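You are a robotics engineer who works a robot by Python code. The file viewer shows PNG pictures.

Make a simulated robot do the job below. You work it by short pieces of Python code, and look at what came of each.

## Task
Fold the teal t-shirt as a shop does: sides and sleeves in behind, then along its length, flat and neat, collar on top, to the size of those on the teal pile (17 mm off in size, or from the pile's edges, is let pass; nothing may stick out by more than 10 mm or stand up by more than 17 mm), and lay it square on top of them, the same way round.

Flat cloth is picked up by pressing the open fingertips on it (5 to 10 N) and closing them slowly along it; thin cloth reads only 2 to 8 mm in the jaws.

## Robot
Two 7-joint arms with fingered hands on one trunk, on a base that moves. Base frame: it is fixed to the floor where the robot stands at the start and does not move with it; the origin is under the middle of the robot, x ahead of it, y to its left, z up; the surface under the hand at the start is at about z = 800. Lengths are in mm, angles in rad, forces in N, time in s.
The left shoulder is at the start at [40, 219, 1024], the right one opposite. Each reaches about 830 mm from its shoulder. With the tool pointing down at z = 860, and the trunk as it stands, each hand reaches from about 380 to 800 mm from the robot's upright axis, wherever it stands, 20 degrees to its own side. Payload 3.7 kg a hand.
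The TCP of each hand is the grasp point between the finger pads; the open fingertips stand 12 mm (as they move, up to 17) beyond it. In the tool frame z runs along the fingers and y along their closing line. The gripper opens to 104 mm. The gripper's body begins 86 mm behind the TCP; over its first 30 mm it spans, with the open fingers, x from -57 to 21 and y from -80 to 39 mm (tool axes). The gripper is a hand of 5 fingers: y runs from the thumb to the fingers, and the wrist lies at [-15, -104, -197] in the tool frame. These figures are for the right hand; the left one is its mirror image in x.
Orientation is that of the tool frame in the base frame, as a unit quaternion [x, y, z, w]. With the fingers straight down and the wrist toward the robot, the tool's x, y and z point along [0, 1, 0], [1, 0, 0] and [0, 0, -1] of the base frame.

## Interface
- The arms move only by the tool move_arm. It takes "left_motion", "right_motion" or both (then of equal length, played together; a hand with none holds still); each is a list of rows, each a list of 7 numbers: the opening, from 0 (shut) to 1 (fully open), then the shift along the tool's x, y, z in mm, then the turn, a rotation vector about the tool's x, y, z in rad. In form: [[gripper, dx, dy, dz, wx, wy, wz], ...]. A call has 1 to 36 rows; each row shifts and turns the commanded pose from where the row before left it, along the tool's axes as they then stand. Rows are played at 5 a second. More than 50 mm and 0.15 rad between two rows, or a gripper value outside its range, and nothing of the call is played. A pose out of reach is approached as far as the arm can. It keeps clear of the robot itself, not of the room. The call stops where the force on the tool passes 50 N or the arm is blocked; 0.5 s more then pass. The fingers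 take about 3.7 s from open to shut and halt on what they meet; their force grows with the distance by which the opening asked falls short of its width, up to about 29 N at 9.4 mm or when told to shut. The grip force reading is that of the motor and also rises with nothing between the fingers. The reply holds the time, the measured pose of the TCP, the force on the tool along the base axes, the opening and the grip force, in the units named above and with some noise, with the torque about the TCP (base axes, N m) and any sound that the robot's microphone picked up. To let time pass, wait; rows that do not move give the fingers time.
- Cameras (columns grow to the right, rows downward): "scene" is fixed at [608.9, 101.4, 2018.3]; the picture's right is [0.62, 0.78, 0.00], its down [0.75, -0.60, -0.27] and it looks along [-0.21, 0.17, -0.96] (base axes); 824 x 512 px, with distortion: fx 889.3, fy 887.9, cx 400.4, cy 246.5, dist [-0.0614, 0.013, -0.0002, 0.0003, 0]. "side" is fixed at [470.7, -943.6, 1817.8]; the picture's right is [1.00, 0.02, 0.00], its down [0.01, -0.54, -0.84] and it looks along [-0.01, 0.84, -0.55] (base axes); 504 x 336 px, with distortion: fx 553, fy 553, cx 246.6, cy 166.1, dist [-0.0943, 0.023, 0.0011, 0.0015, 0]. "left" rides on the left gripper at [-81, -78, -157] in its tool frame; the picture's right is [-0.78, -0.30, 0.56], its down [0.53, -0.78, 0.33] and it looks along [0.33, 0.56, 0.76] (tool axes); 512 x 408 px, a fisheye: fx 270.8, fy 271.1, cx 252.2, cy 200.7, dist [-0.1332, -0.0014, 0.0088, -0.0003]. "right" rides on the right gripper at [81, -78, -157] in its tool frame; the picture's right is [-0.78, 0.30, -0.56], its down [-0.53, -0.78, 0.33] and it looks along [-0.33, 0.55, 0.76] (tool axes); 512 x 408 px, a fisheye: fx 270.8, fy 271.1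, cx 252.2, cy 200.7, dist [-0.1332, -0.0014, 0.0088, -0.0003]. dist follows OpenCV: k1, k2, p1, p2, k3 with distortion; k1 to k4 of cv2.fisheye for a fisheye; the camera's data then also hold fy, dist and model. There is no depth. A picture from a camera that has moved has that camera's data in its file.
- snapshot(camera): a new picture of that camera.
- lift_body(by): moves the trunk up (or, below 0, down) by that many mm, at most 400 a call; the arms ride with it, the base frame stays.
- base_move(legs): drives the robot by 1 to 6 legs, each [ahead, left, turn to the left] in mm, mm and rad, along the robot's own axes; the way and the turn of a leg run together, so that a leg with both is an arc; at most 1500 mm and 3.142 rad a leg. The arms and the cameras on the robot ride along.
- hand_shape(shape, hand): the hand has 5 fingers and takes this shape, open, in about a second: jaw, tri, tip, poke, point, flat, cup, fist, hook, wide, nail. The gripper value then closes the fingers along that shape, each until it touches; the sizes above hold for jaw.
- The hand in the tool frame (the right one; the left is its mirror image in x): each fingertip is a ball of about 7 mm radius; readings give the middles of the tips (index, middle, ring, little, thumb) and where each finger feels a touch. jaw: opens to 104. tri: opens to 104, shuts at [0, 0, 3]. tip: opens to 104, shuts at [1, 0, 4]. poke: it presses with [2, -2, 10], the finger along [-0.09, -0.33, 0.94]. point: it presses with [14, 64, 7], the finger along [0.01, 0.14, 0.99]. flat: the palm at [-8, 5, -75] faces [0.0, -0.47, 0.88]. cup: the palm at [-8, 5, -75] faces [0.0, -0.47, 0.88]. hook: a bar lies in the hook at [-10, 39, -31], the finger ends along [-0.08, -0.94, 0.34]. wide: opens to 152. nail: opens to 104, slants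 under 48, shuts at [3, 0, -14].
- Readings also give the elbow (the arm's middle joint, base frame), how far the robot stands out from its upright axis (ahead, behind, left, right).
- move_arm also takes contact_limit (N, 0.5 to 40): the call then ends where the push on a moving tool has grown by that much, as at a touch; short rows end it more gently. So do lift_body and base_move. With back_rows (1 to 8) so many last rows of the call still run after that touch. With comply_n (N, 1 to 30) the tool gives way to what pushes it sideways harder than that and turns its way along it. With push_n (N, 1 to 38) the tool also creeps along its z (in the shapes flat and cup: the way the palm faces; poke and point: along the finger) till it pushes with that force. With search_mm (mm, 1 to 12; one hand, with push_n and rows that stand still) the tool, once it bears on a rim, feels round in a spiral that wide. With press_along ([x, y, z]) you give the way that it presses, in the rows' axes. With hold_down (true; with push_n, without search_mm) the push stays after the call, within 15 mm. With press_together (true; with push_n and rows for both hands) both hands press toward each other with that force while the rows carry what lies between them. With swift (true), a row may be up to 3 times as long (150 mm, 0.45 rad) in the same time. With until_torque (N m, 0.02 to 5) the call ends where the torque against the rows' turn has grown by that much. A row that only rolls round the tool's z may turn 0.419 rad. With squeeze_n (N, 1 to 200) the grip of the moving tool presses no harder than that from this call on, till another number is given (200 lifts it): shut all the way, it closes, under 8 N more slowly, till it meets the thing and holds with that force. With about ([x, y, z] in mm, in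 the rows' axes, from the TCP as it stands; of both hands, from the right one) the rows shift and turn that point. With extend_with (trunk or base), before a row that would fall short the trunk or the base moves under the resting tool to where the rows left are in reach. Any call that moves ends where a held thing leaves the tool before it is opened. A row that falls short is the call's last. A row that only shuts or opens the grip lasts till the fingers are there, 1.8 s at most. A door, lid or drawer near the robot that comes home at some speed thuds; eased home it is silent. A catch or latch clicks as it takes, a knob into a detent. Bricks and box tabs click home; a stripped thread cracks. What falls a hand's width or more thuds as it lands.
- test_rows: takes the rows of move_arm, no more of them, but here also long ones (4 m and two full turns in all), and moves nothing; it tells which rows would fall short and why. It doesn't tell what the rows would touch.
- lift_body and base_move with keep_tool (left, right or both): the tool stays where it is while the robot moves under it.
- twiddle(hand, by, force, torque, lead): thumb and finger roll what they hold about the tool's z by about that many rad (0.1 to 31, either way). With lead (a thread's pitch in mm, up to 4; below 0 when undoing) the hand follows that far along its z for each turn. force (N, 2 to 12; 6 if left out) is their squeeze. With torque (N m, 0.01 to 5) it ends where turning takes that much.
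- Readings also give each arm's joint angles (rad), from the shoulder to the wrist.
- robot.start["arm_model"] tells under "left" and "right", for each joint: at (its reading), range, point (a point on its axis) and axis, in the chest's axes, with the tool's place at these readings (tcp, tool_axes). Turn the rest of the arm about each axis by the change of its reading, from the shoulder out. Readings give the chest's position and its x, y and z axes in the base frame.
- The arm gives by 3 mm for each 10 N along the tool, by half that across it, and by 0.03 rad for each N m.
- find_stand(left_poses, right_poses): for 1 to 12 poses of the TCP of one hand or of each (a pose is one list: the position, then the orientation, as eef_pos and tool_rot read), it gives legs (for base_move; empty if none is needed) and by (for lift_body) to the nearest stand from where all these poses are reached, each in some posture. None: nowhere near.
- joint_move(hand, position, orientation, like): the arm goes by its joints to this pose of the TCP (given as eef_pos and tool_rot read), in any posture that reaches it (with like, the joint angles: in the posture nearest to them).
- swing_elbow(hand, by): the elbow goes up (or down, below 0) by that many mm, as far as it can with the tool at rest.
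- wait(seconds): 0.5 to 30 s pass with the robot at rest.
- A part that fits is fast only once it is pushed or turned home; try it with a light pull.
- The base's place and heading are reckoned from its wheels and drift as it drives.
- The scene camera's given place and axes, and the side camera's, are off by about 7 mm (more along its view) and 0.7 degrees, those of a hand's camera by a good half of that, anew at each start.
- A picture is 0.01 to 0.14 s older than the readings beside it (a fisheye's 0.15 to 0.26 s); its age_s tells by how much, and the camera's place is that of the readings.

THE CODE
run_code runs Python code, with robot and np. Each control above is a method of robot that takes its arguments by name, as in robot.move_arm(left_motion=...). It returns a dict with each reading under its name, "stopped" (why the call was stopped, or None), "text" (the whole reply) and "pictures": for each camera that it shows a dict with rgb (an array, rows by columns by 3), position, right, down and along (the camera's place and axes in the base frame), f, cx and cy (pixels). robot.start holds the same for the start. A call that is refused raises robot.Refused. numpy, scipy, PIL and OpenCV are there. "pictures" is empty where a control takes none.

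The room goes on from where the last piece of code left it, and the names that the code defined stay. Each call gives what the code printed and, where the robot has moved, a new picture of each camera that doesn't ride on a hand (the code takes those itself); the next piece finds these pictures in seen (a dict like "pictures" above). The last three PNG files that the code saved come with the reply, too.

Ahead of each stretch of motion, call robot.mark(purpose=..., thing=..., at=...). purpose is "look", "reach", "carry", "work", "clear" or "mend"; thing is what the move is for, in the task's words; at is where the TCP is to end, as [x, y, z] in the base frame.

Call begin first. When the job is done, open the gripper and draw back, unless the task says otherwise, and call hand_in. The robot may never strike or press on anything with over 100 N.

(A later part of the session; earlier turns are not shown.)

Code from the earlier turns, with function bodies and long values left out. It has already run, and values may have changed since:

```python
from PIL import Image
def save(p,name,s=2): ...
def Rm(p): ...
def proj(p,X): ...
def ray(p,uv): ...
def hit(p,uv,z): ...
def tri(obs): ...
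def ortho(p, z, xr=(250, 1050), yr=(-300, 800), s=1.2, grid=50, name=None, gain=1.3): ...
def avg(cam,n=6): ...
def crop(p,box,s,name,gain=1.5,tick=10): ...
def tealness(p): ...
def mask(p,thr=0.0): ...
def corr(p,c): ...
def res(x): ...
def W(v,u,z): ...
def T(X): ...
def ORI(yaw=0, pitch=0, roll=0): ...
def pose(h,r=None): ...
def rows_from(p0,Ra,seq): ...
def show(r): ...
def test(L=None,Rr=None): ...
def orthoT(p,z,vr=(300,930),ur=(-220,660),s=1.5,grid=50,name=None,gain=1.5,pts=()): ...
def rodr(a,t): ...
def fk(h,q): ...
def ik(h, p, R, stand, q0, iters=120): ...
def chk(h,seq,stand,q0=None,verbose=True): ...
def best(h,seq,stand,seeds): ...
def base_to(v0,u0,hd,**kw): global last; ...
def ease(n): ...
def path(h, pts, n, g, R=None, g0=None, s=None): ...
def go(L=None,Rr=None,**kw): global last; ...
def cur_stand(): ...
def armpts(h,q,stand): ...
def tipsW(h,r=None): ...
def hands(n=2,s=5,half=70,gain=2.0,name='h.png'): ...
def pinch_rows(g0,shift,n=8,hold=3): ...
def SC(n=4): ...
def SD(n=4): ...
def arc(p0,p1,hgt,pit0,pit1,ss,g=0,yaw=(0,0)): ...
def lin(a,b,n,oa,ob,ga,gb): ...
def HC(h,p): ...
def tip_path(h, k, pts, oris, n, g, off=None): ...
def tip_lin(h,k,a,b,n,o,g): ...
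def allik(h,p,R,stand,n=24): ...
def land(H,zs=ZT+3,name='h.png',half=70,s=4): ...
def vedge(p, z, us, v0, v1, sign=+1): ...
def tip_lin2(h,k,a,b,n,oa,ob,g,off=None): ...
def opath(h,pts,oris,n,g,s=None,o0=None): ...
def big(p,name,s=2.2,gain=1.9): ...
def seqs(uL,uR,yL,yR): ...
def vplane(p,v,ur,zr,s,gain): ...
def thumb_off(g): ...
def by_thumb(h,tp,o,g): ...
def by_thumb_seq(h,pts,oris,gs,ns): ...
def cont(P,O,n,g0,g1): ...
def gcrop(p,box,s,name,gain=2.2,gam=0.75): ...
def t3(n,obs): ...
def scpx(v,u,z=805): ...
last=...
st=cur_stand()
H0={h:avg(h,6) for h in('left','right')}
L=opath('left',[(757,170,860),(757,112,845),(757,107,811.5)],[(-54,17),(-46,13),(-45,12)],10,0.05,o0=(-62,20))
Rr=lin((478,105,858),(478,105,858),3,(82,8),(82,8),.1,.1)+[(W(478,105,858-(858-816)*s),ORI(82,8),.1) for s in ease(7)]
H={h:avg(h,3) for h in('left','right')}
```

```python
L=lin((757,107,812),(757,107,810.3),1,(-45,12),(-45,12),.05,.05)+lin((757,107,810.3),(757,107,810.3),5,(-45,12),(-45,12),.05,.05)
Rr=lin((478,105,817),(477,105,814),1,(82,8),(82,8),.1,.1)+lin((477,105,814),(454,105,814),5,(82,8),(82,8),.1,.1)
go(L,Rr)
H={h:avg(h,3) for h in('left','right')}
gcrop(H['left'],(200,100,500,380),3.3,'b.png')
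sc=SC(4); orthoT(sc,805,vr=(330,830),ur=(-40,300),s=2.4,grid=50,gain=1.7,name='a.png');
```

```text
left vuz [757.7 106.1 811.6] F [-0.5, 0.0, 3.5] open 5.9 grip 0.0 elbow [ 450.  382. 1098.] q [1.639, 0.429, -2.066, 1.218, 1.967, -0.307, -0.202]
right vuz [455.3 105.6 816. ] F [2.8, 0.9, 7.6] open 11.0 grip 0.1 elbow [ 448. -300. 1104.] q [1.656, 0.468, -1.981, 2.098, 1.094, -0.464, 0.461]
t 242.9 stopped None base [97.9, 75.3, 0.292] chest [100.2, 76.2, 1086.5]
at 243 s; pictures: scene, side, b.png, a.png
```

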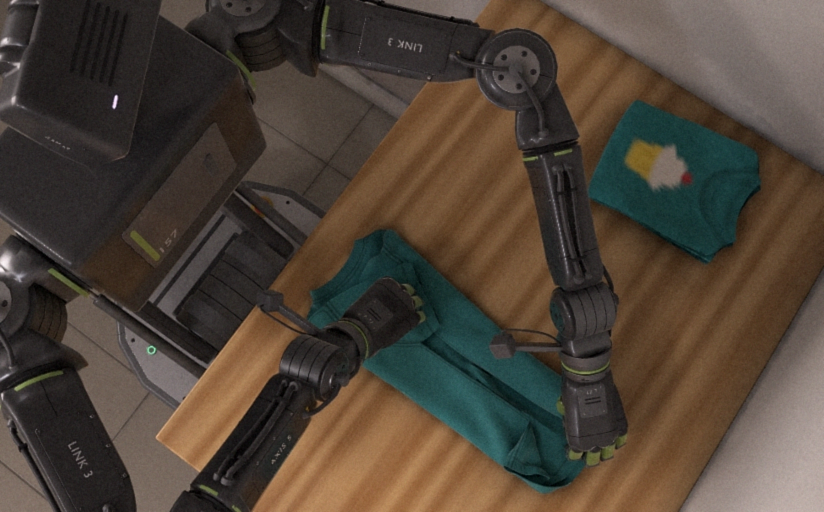

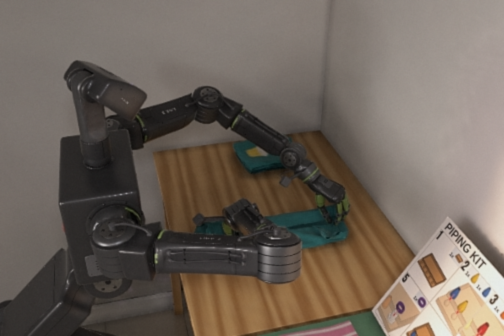

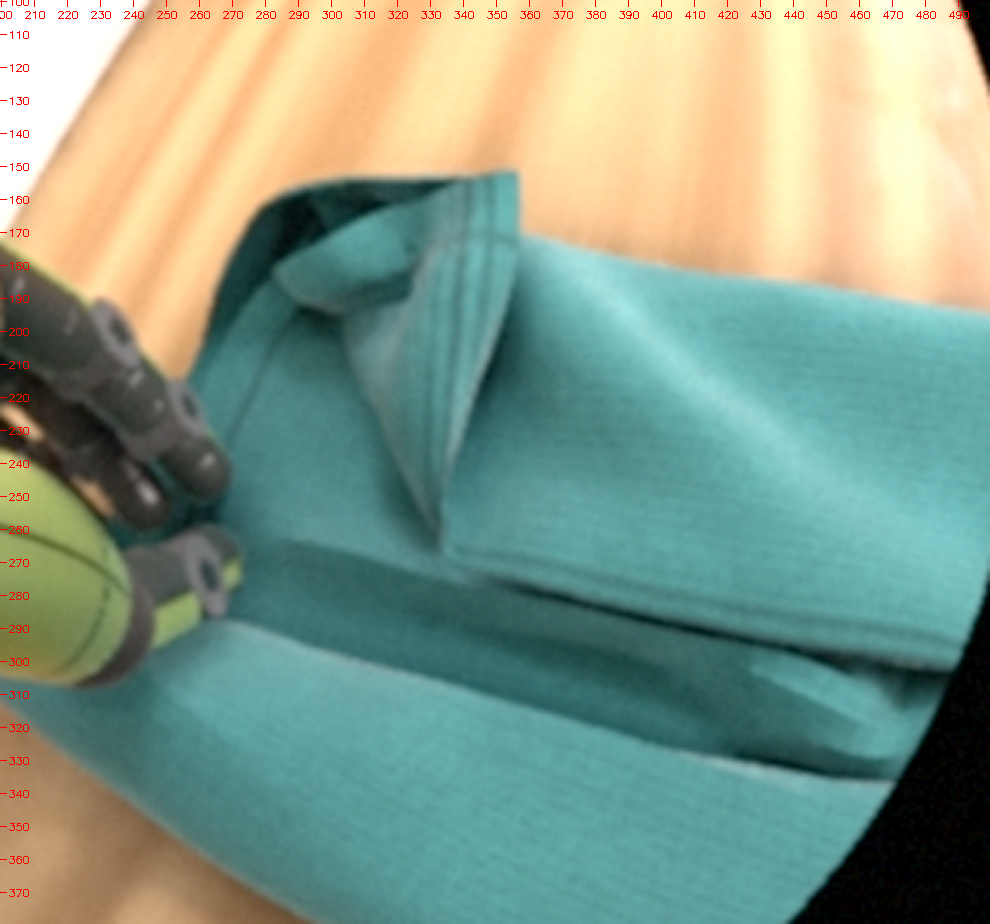

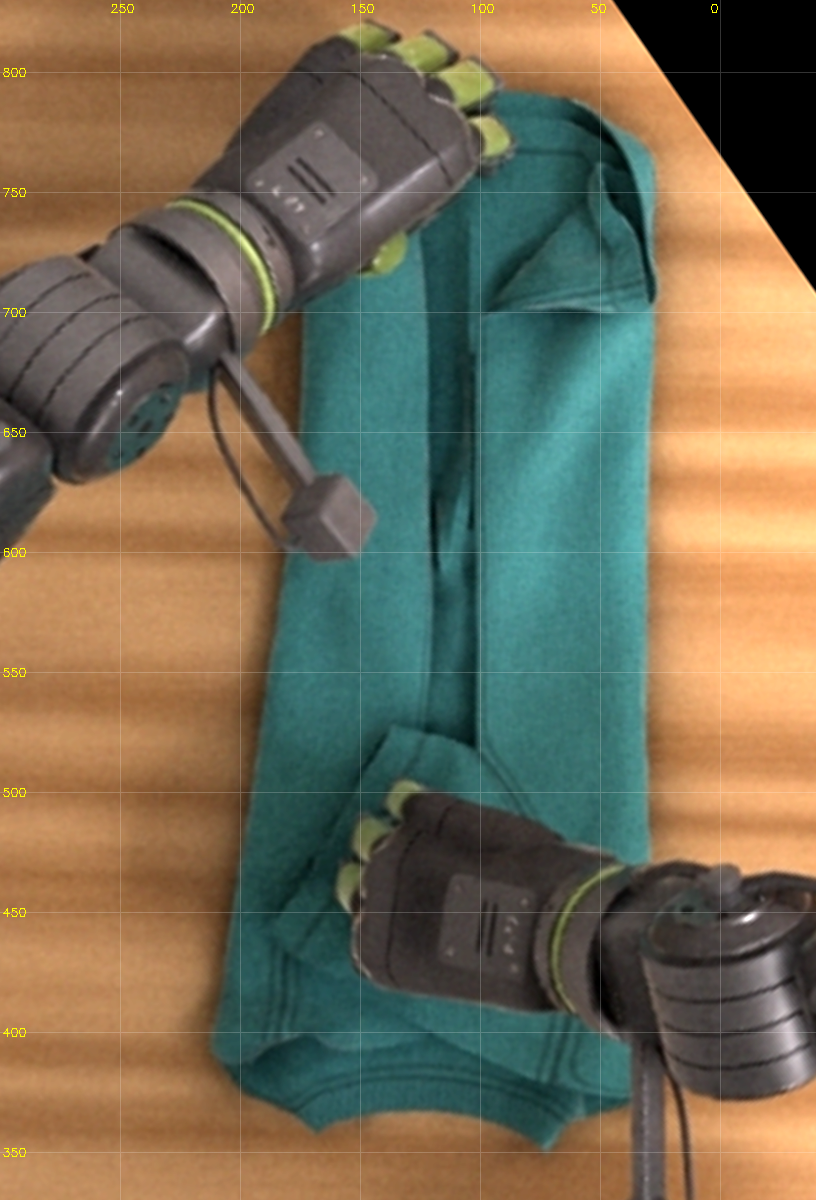

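```python
robot.mark(purpose='mend',thing='teal t-shirt',at=W(680,-15,872).tolist())
L=opath('left',[(757,108,840),(750,160,868),(725,235,875)],[(-45,12),(-50,16),(-60,22)],11,0.05,o0=(-45,12))
Rr=opath('right',[(457,104,842),(540,50,885),(680,-20,872)],[(82,8),(70,15),(52,24)],11,0.1,o0=(82,8))
test(L,Rr); go(L,Rr)
H={h:avg(h,6) for h in('left','right')}
gcrop(H['left'],(220,100,480,320),4,'b.png'); gcrop(H['right'],(60,80,320,300),4,'c.png')
sc=SC(6); orthoT(sc,805,vr=(330,830),ur=(-40,300),s=2.5,grid=50,gain=1.7,name='a.png');
```

```text
every row is in reach
left fingertips at the last pose, as now bent (base frame): [[632.0, 419.0, 873.0], [645.0, 431.0, 873.0], [656.0, 443.0, 877.0], [663.0, 456.0, 889.0], [622.0, 437.0, 867.0]]
right fingertips at the last pose, as now bent (base frame): [[656.0, 185.0, 869.0], [672.0, 179.0, 869.0], [687.0, 172.0, 873.0], [699.0, 164.0, 884.0], [653.0, 162.0, 860.0]]
left vuz [725.  235.3 872.7] F [0.7, 0.1, 0.0] open 6.4 grip 0.0 elbow [ 376.  489. 1050.] q [1.4, 0.843, -1.511, 1.258, 2.337, -0.744, -1.063]
right vuz [679.4 -21.2 866.9] F [0.4, 0.0, -0.2] open 11.0 grip 0.1 elbow [ 399. -379. 1100.] q [1.656, 0.764, -1.951, 1.7, 1.534, -0.182, 0.068]
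t 246.0 stopped None base [97.9, 75.3, 0.292] chest [100.8, 76.6, 1086.4]
at 246 s; pictures: scene, side, b.png, c.png, a.png
```

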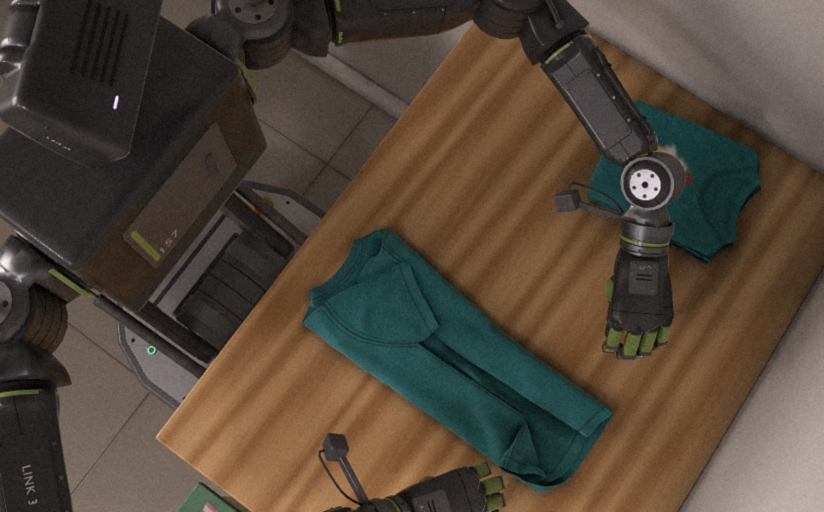

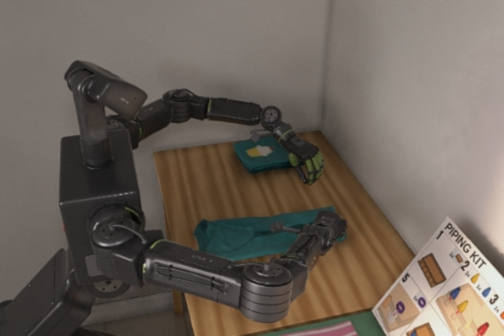

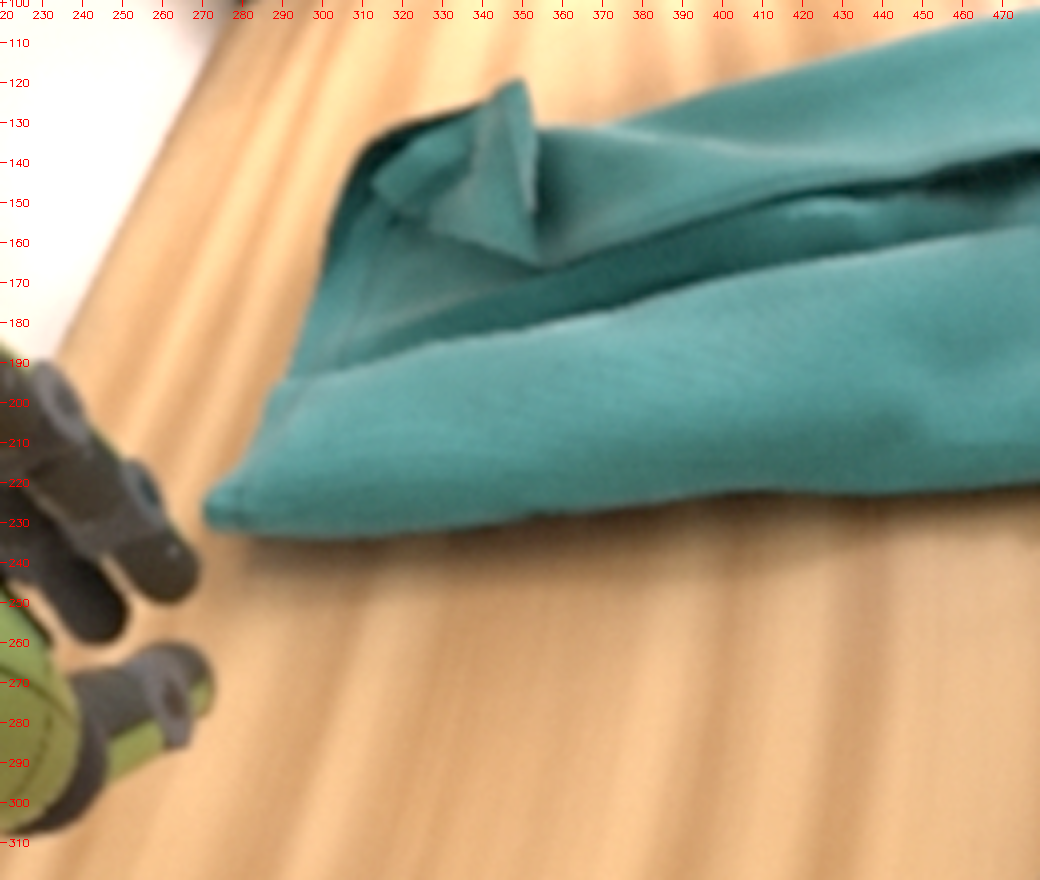

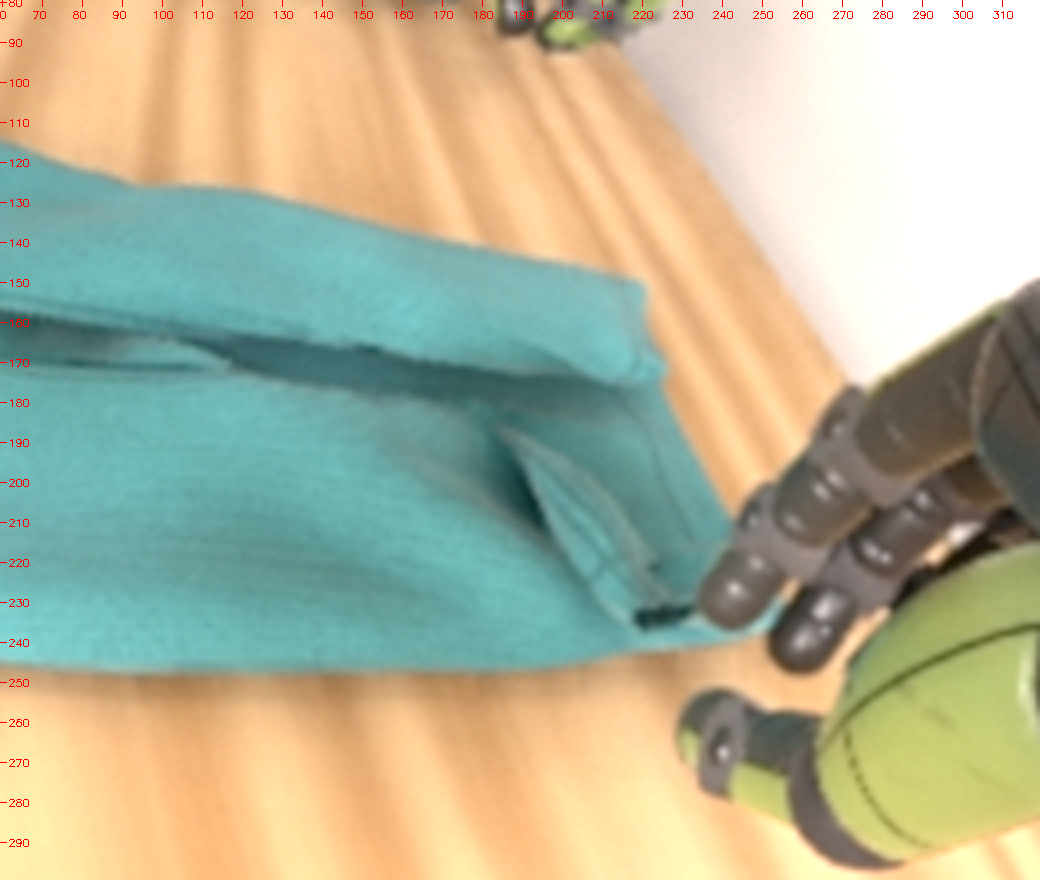

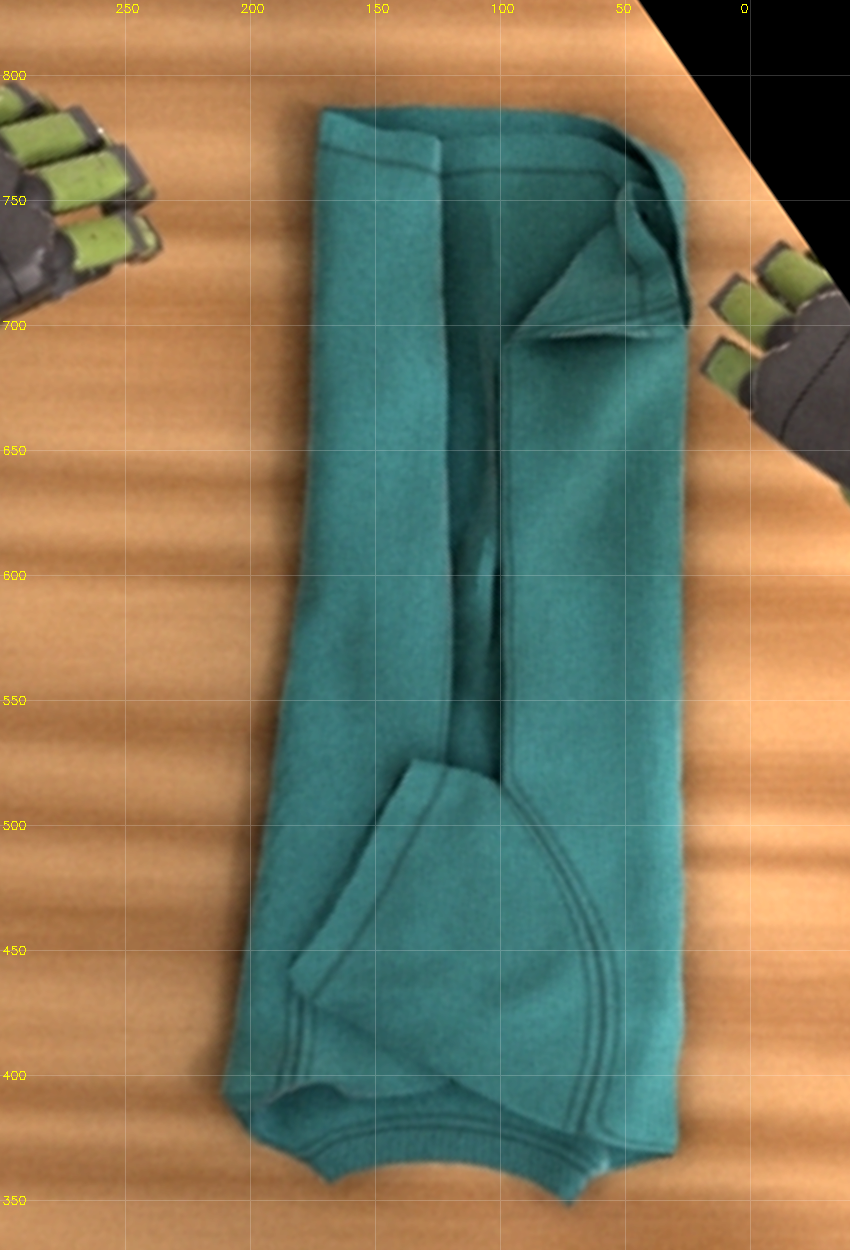

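```python
PL=HC('left',H['left']); PR=HC('right',H['right']); sd=SD(6)
t3('dog tip',[(PL,(349,119.5)),(PR,(218,235)),(sc,scpx(699,24))])
t3('dog hinge',[(PL,(353,165)),(PR,(183,185)),(sc,scpx(694,96))])
t3('dog crease',[(PL,(312,146)),(sc,scpx(757,50))])
t3('L flap inner hem',[(PL,(289,195)),(PR,(224,175)),(sc,scpx(775,124))])
t3('L corner',[(PL,(270.5,227)),(PR,(220.5,150)),(sc,scpx(786,172))])
orthoT(sc,805,vr=(660,810),ur=(0,200),s=6,grid=20,gain=2.0,name='a.png');
gcrop(sd,(280,195,360,255),12,'b.png',gain=2.0)
```

```text
dog tip [698.6  17.8 826. ] [[-1.0, 0.1], [-3.9, -3.8], [-1.2, 3.4]]
dog hinge [696.3  90.6 810.3] [[-1.5, 0.1], [-4.5, -3.3], [-0.2, 4.0]]
dog crease [753.8  47.6 822.9] [[-0.8, 0.4], [-0.9, -0.1]]
L flap inner hem [776.2 117.7 811.7] [[0.2, 1.1], [-1.8, -3.3], [-0.7, 4.2]]
L corner [787.3 163.9 815.7] [[-2.0, 0.3], [-3.7, -2.7], [-0.6, 4.9]]
at 246 s; pictures: a.png, b.png
```

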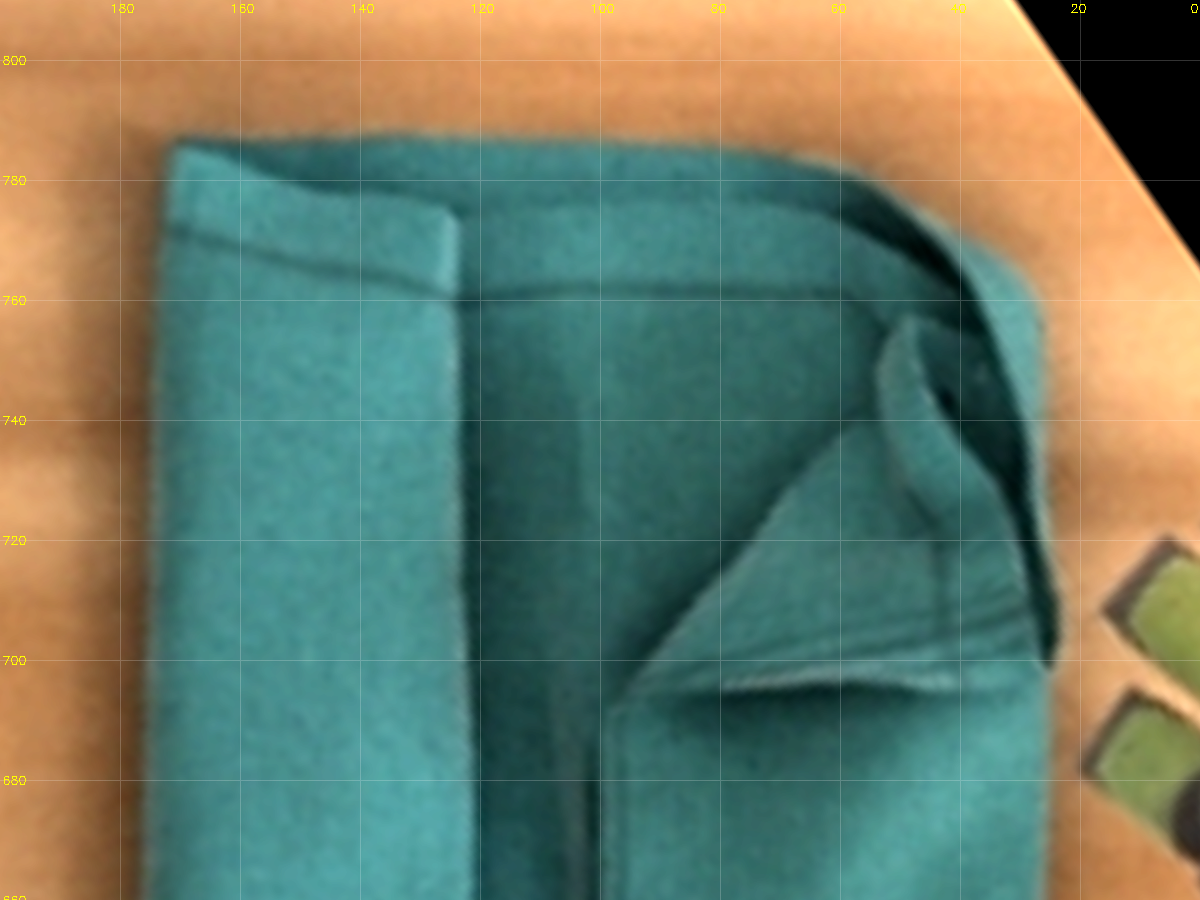

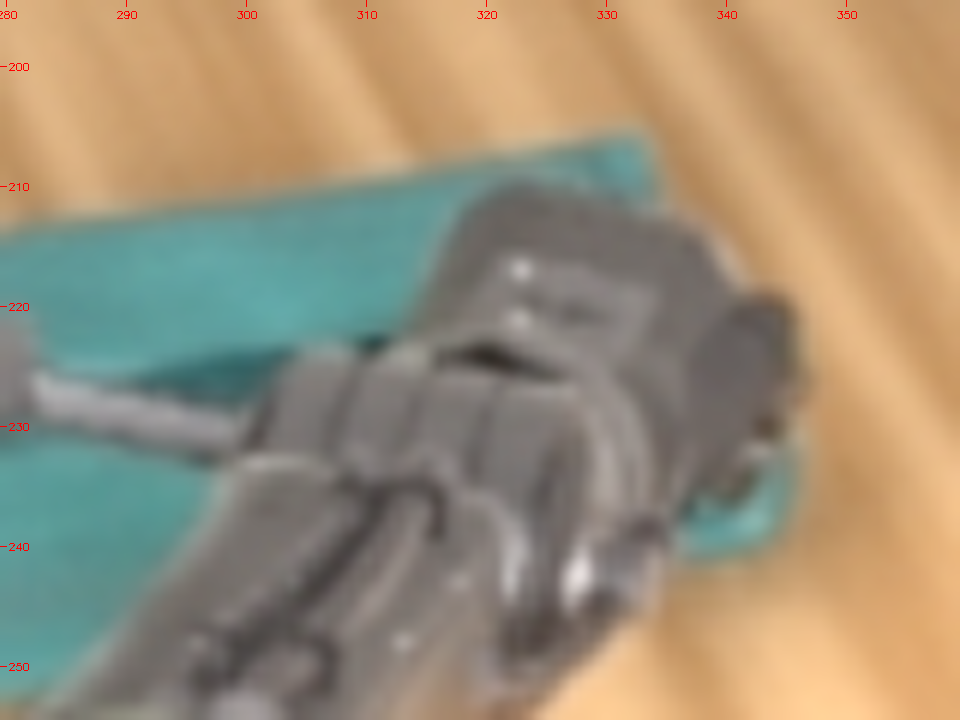

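```python
robot.mark(purpose='mend',thing='teal t-shirt',at=W(705,20,835).tolist())
base_to(152,70,0); show(last); st=cur_stand(); print(st)
sc=SC(4)
pts=np.r_[tipsW('left'),tipsW('right')]; pp=T(hit(sc,proj(sc,pts),812))
orthoT(sc,812,vr=(640,840),ur=(-40,320),s=3.4,grid=20,gain=1.8,name='a.png',pts=pp[:,:2])
H={h:avg(h,4) for h in('left','right')}
PL=HC('left',H['left']); PR=HC('right',H['right'])
o=[orthoT(P_,z,vr=(660,810),ur=(-10,190),s=3,grid=20,gain=2.2) for z in(810,826) for P_ in(PL,PR)]
Image.fromarray(np.vstack([np.hstack(o[:2]),np.hstack(o[2:])])).save('b.png')
```

```text
left vuz [764.7 255.7 872.6] F [0.1, 0.1, -0.3] open 6.4 grip 0.0 elbow [ 417.  511. 1050.] q [1.4, 0.843, -1.511, 1.26, 2.337, -0.744, -1.061]
right vuz [ 7.170e+02 -4.000e-01  8.668e+02] F [-0.1, 0.3, 0.3] open 11.0 grip 0.1 elbow [ 434. -357. 1100.] q [1.656, 0.764, -1.951, 1.702, 1.532, -0.182, 0.072]
t 247.5 stopped None base [127.3, 111.6, 0.28] chest [130.4, 111.3, 1086.4]
(np.float64(156.49471822745159), np.float64(70.0089506199781), np.float64(-0.337181736336947), 1086.4)
at 247 s; pictures: scene, side, a.png, b.png
```

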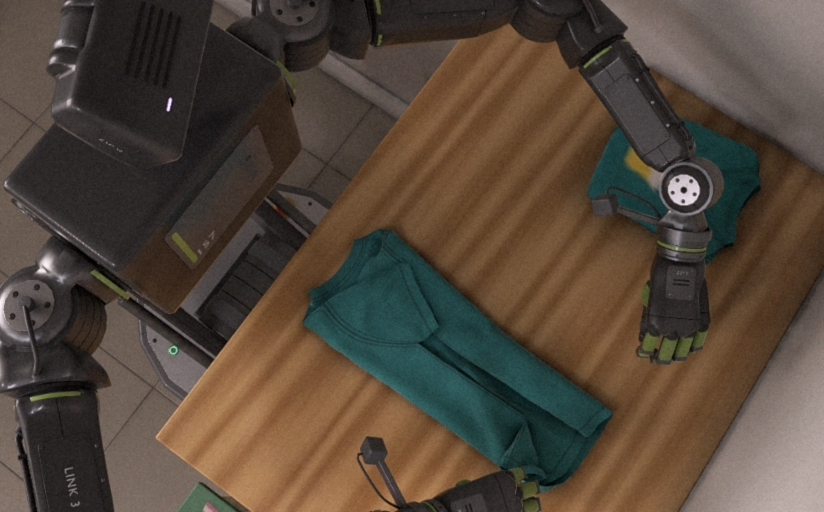

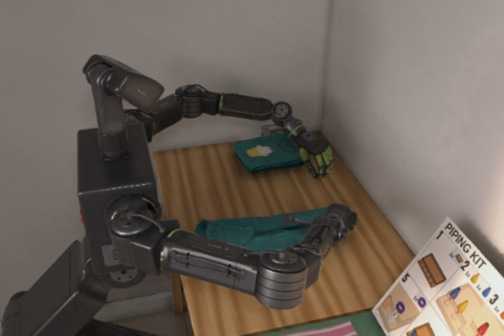

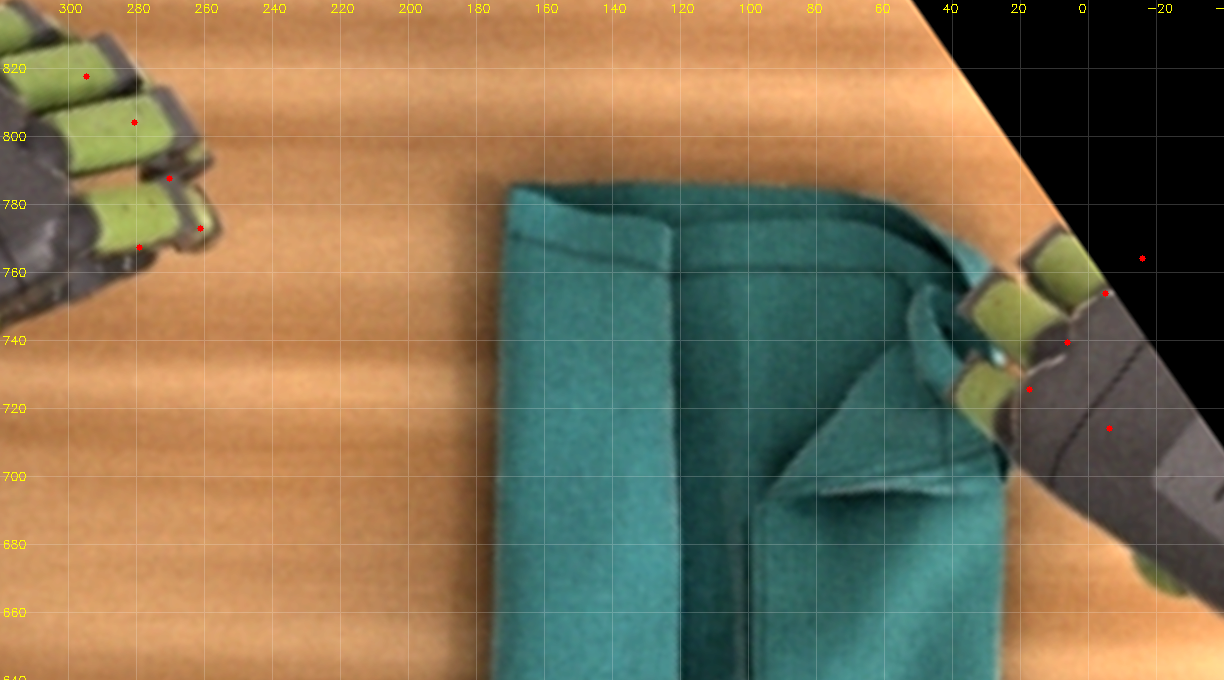

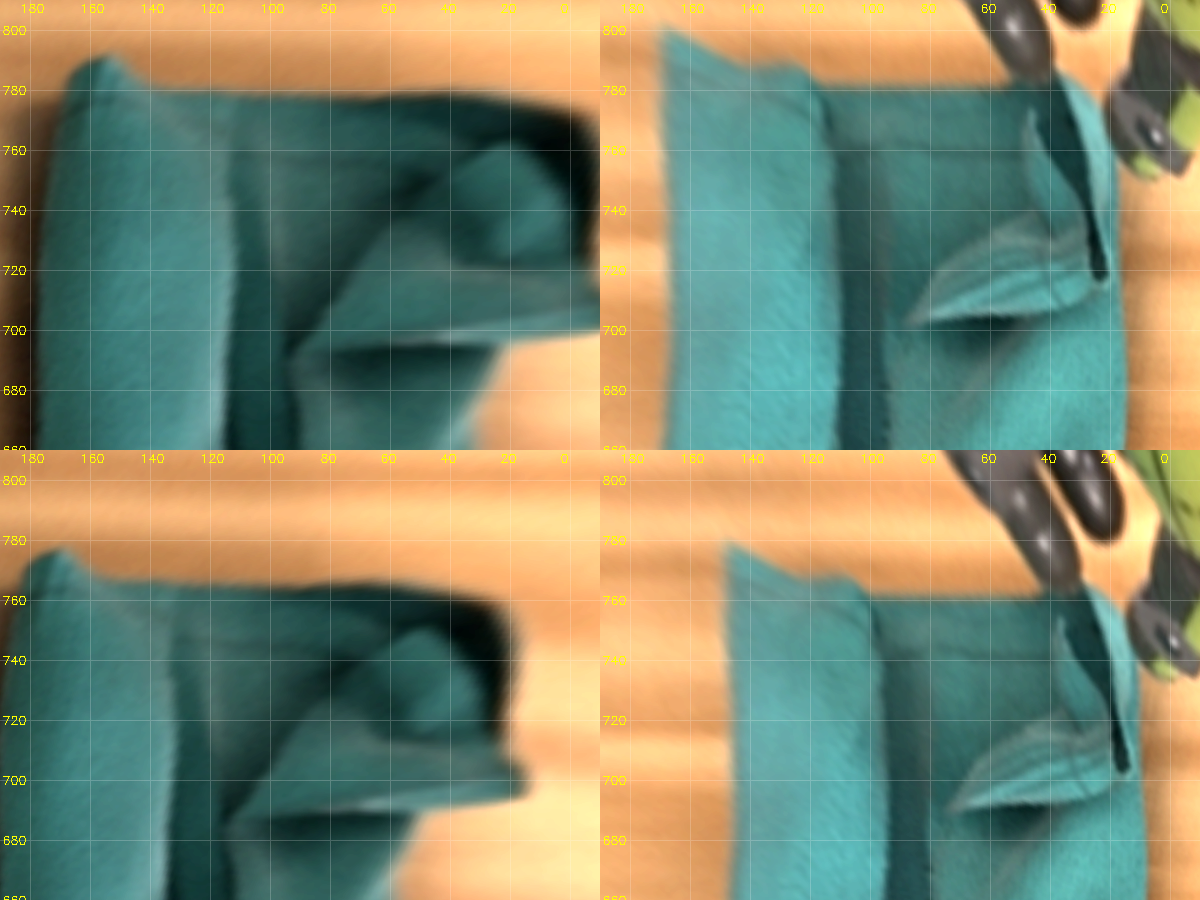

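```python
tr=T(tipsW('right'))[4]; print(tr)
Rr=by_thumb_seq('right',[tr,(697,-10,838),(697,-1,820)],[(52,24),(62,29),(65,30)],[.1,.28,.3],[3,3])
go(None,Rr)
H={h:avg(h,3) for h in('left','right')}
gcrop(H['right'],(160,160,320,320),5,'a.png'); gcrop(H['left'],(300,80,420,200),6,'b.png')
```

```text
[710.25199625  -8.83175356 857.78762082]
left vuz [764.4 255.4 872.6] F [0.6, -0.2, 0.1] open 6.4 grip 0.0 elbow [ 417.  511. 1050.] q [1.4, 0.843, -1.511, 1.258, 2.337, -0.744, -1.061]
right vuz [704.9  16.6 833.3] F [0.3, 0.0, -0.3] open 31.7 grip 0.1 elbow [ 418. -354.  995.] q [1.171, 0.756, -1.41, 1.553, 2.119, -0.435, -0.925]
t 249.1 stopped None base [127.2, 111.5, 0.28] chest [129.9, 110.9, 1086.4]
at 249 s; pictures: scene, side, a.png, b.png
```

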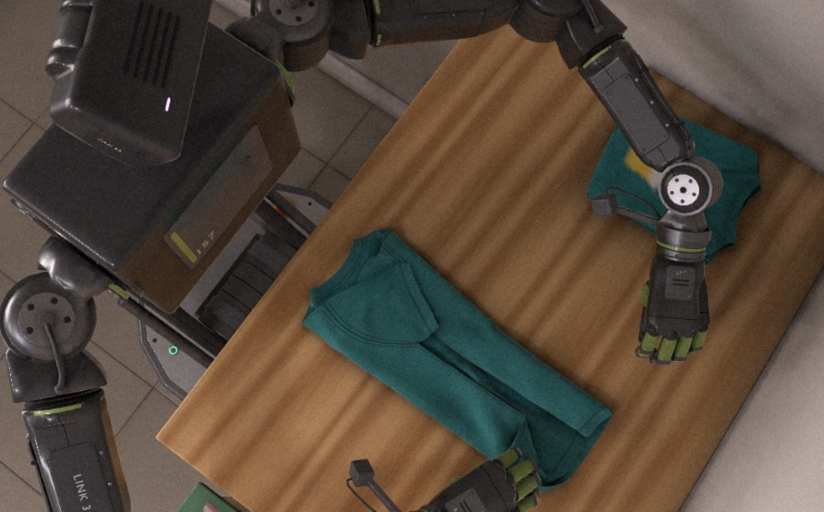

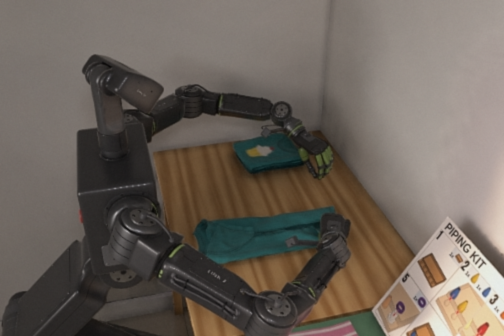

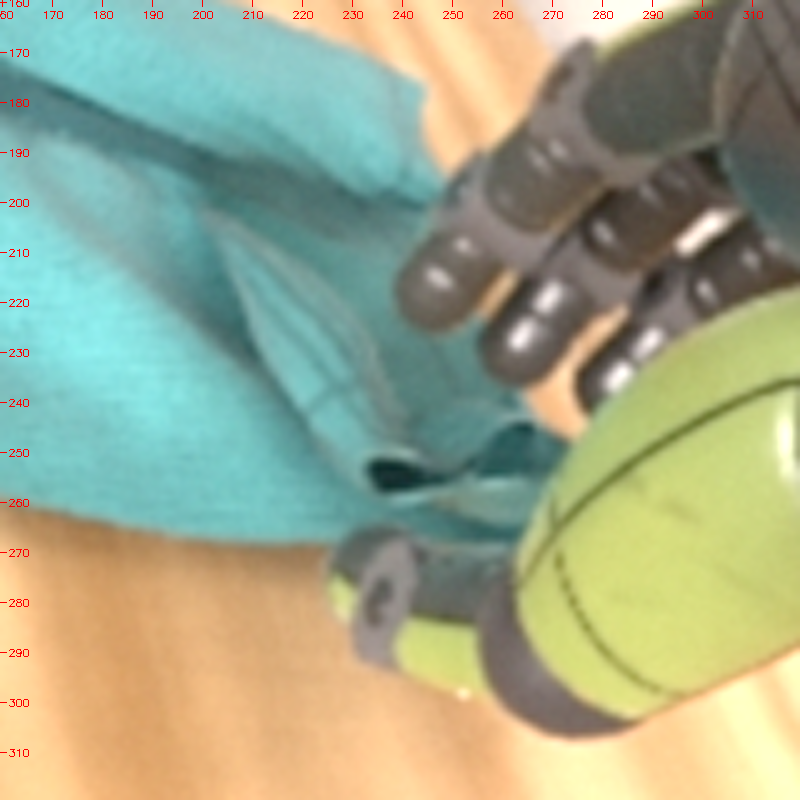

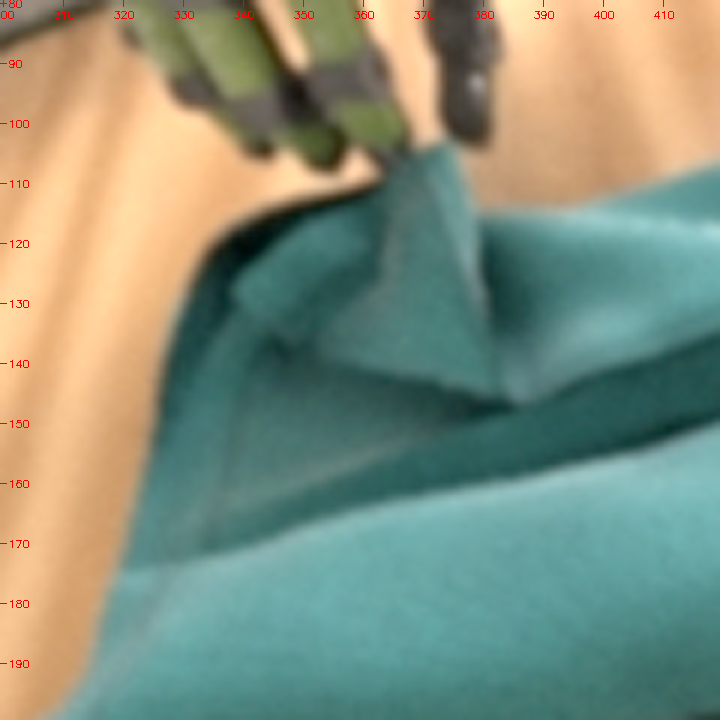

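```python
Rr=by_thumb_seq('right',[(697,-1,819.5),(703,16,818.5),(706,22,821),(706,22,821)],[(65,30),(65,30),(65,28),(65,28)],[.3,.22,0,0],[3,6,2])
go(None,Rr,squeeze_n=14)
H={h:avg(h,3) for h in('left','right')}
gcrop(H['right'],(160,160,320,320),5,'a.png'); gcrop(H['left'],(300,80,420,200),6,'b.png')
```

```text
left vuz [764.4 255.4 872.7] F [0.6, -0.4, 0.0] open 6.4 grip 0.1 elbow [ 417.  511. 1050.] q [1.4, 0.843, -1.511, 1.258, 2.337, -0.744, -1.061]
right vuz [707.8  26.9 827.3] F [-0.1, 0.4, -0.1] open 3.7 grip 14.5 elbow [ 428. -345.  998.] q [1.203, 0.719, -1.452, 1.531, 2.073, -0.426, -0.869]
t 251.8 stopped None base [127.2, 111.6, 0.28] chest [129.9, 110.9, 1086.4]
at 252 s; pictures: scene, side, a.png, b.png
```

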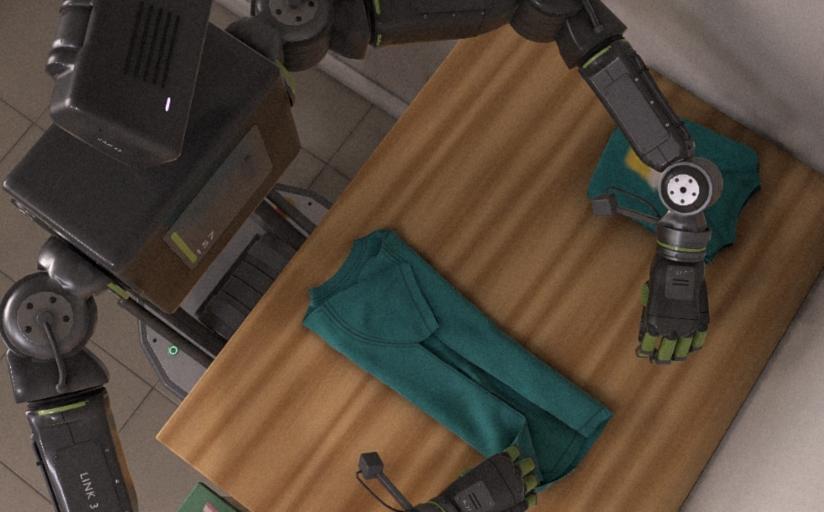

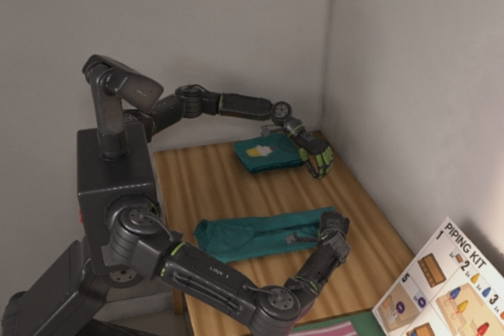

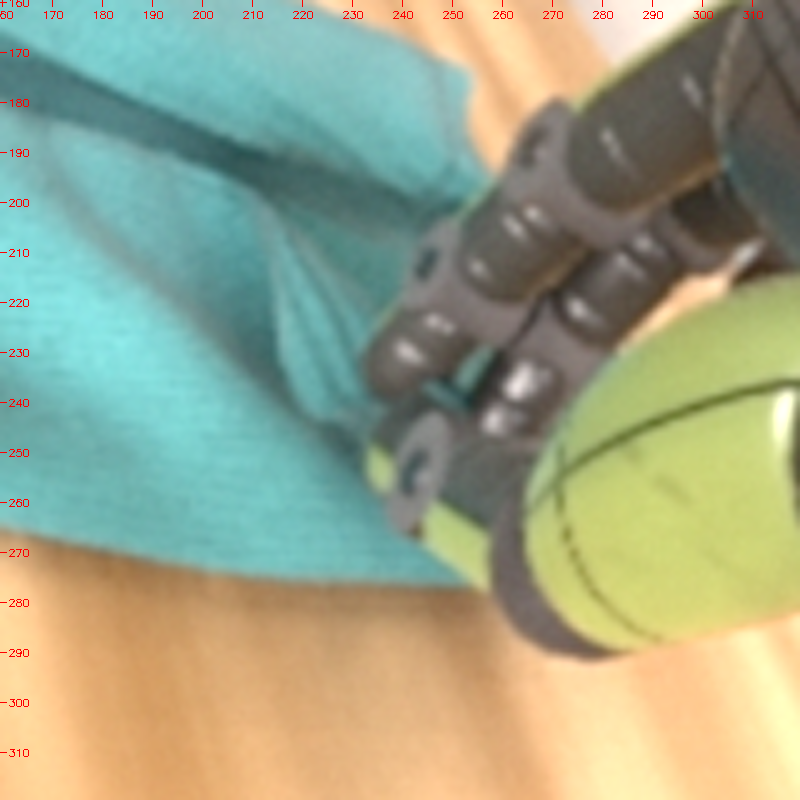

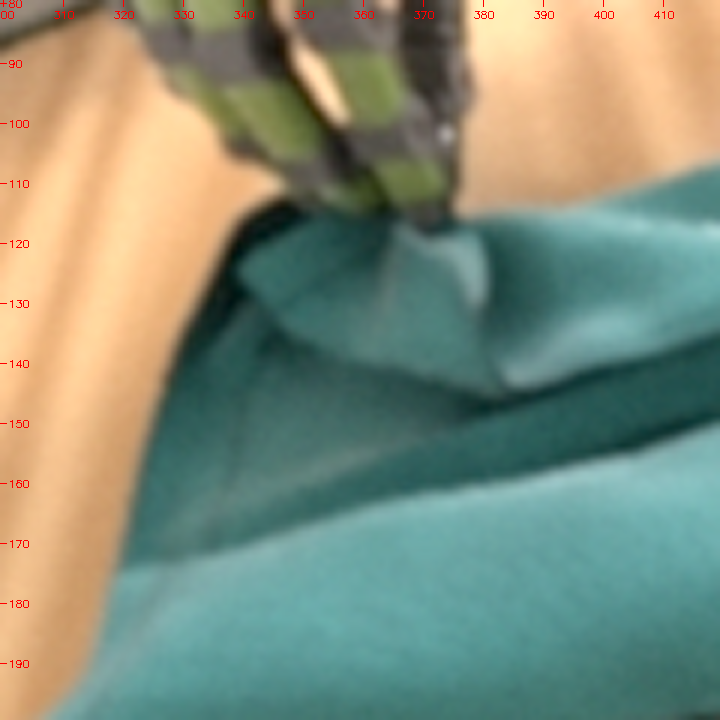

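```python
robot.mark(purpose='mend',thing='teal t-shirt',at=W(769,82,820).tolist())
Rr=opath('right',[(720,38,849),(748,63,852),(769,82,820)],[(62,20),(55,6),(50,-6)],10,0,o0=(65,28))
test(None,Rr); go(None,Rr)
H={h:avg(h,3) for h in('left','right')}
gcrop(H['right'],(130,150,330,350),5,'a.png'); gcrop(H['left'],(270,80,450,240),6,'b.png')
```

```text
every row is in reach
right fingertips at the last pose, as now bent (base frame): [[712.0, 307.0, 815.0], [727.0, 297.0, 817.0], [742.0, 288.0, 820.0], [757.0, 285.0, 833.0], [712.0, 294.0, 820.0]]
left vuz [764.4 255.8 872.6] F [0.4, -0.2, 0.3] open 6.4 grip 0.1 elbow [ 417.  511. 1050.] q [1.4, 0.843, -1.511, 1.26, 2.335, -0.742, -1.061]
right vuz [769.1  82.8 820. ] F [-0.3, -0.1, 0.1] open 2.9 grip 14.0 elbow [ 509. -178. 1101.] q [1.635, 0.143, -1.946, 0.977, 1.892, -0.77, -0.122]
t 254.3 stopped None base [127.2, 111.5, 0.28] chest [130.1, 112.2, 1087.2]
at 254 s; pictures: scene, side, a.png, b.png
```

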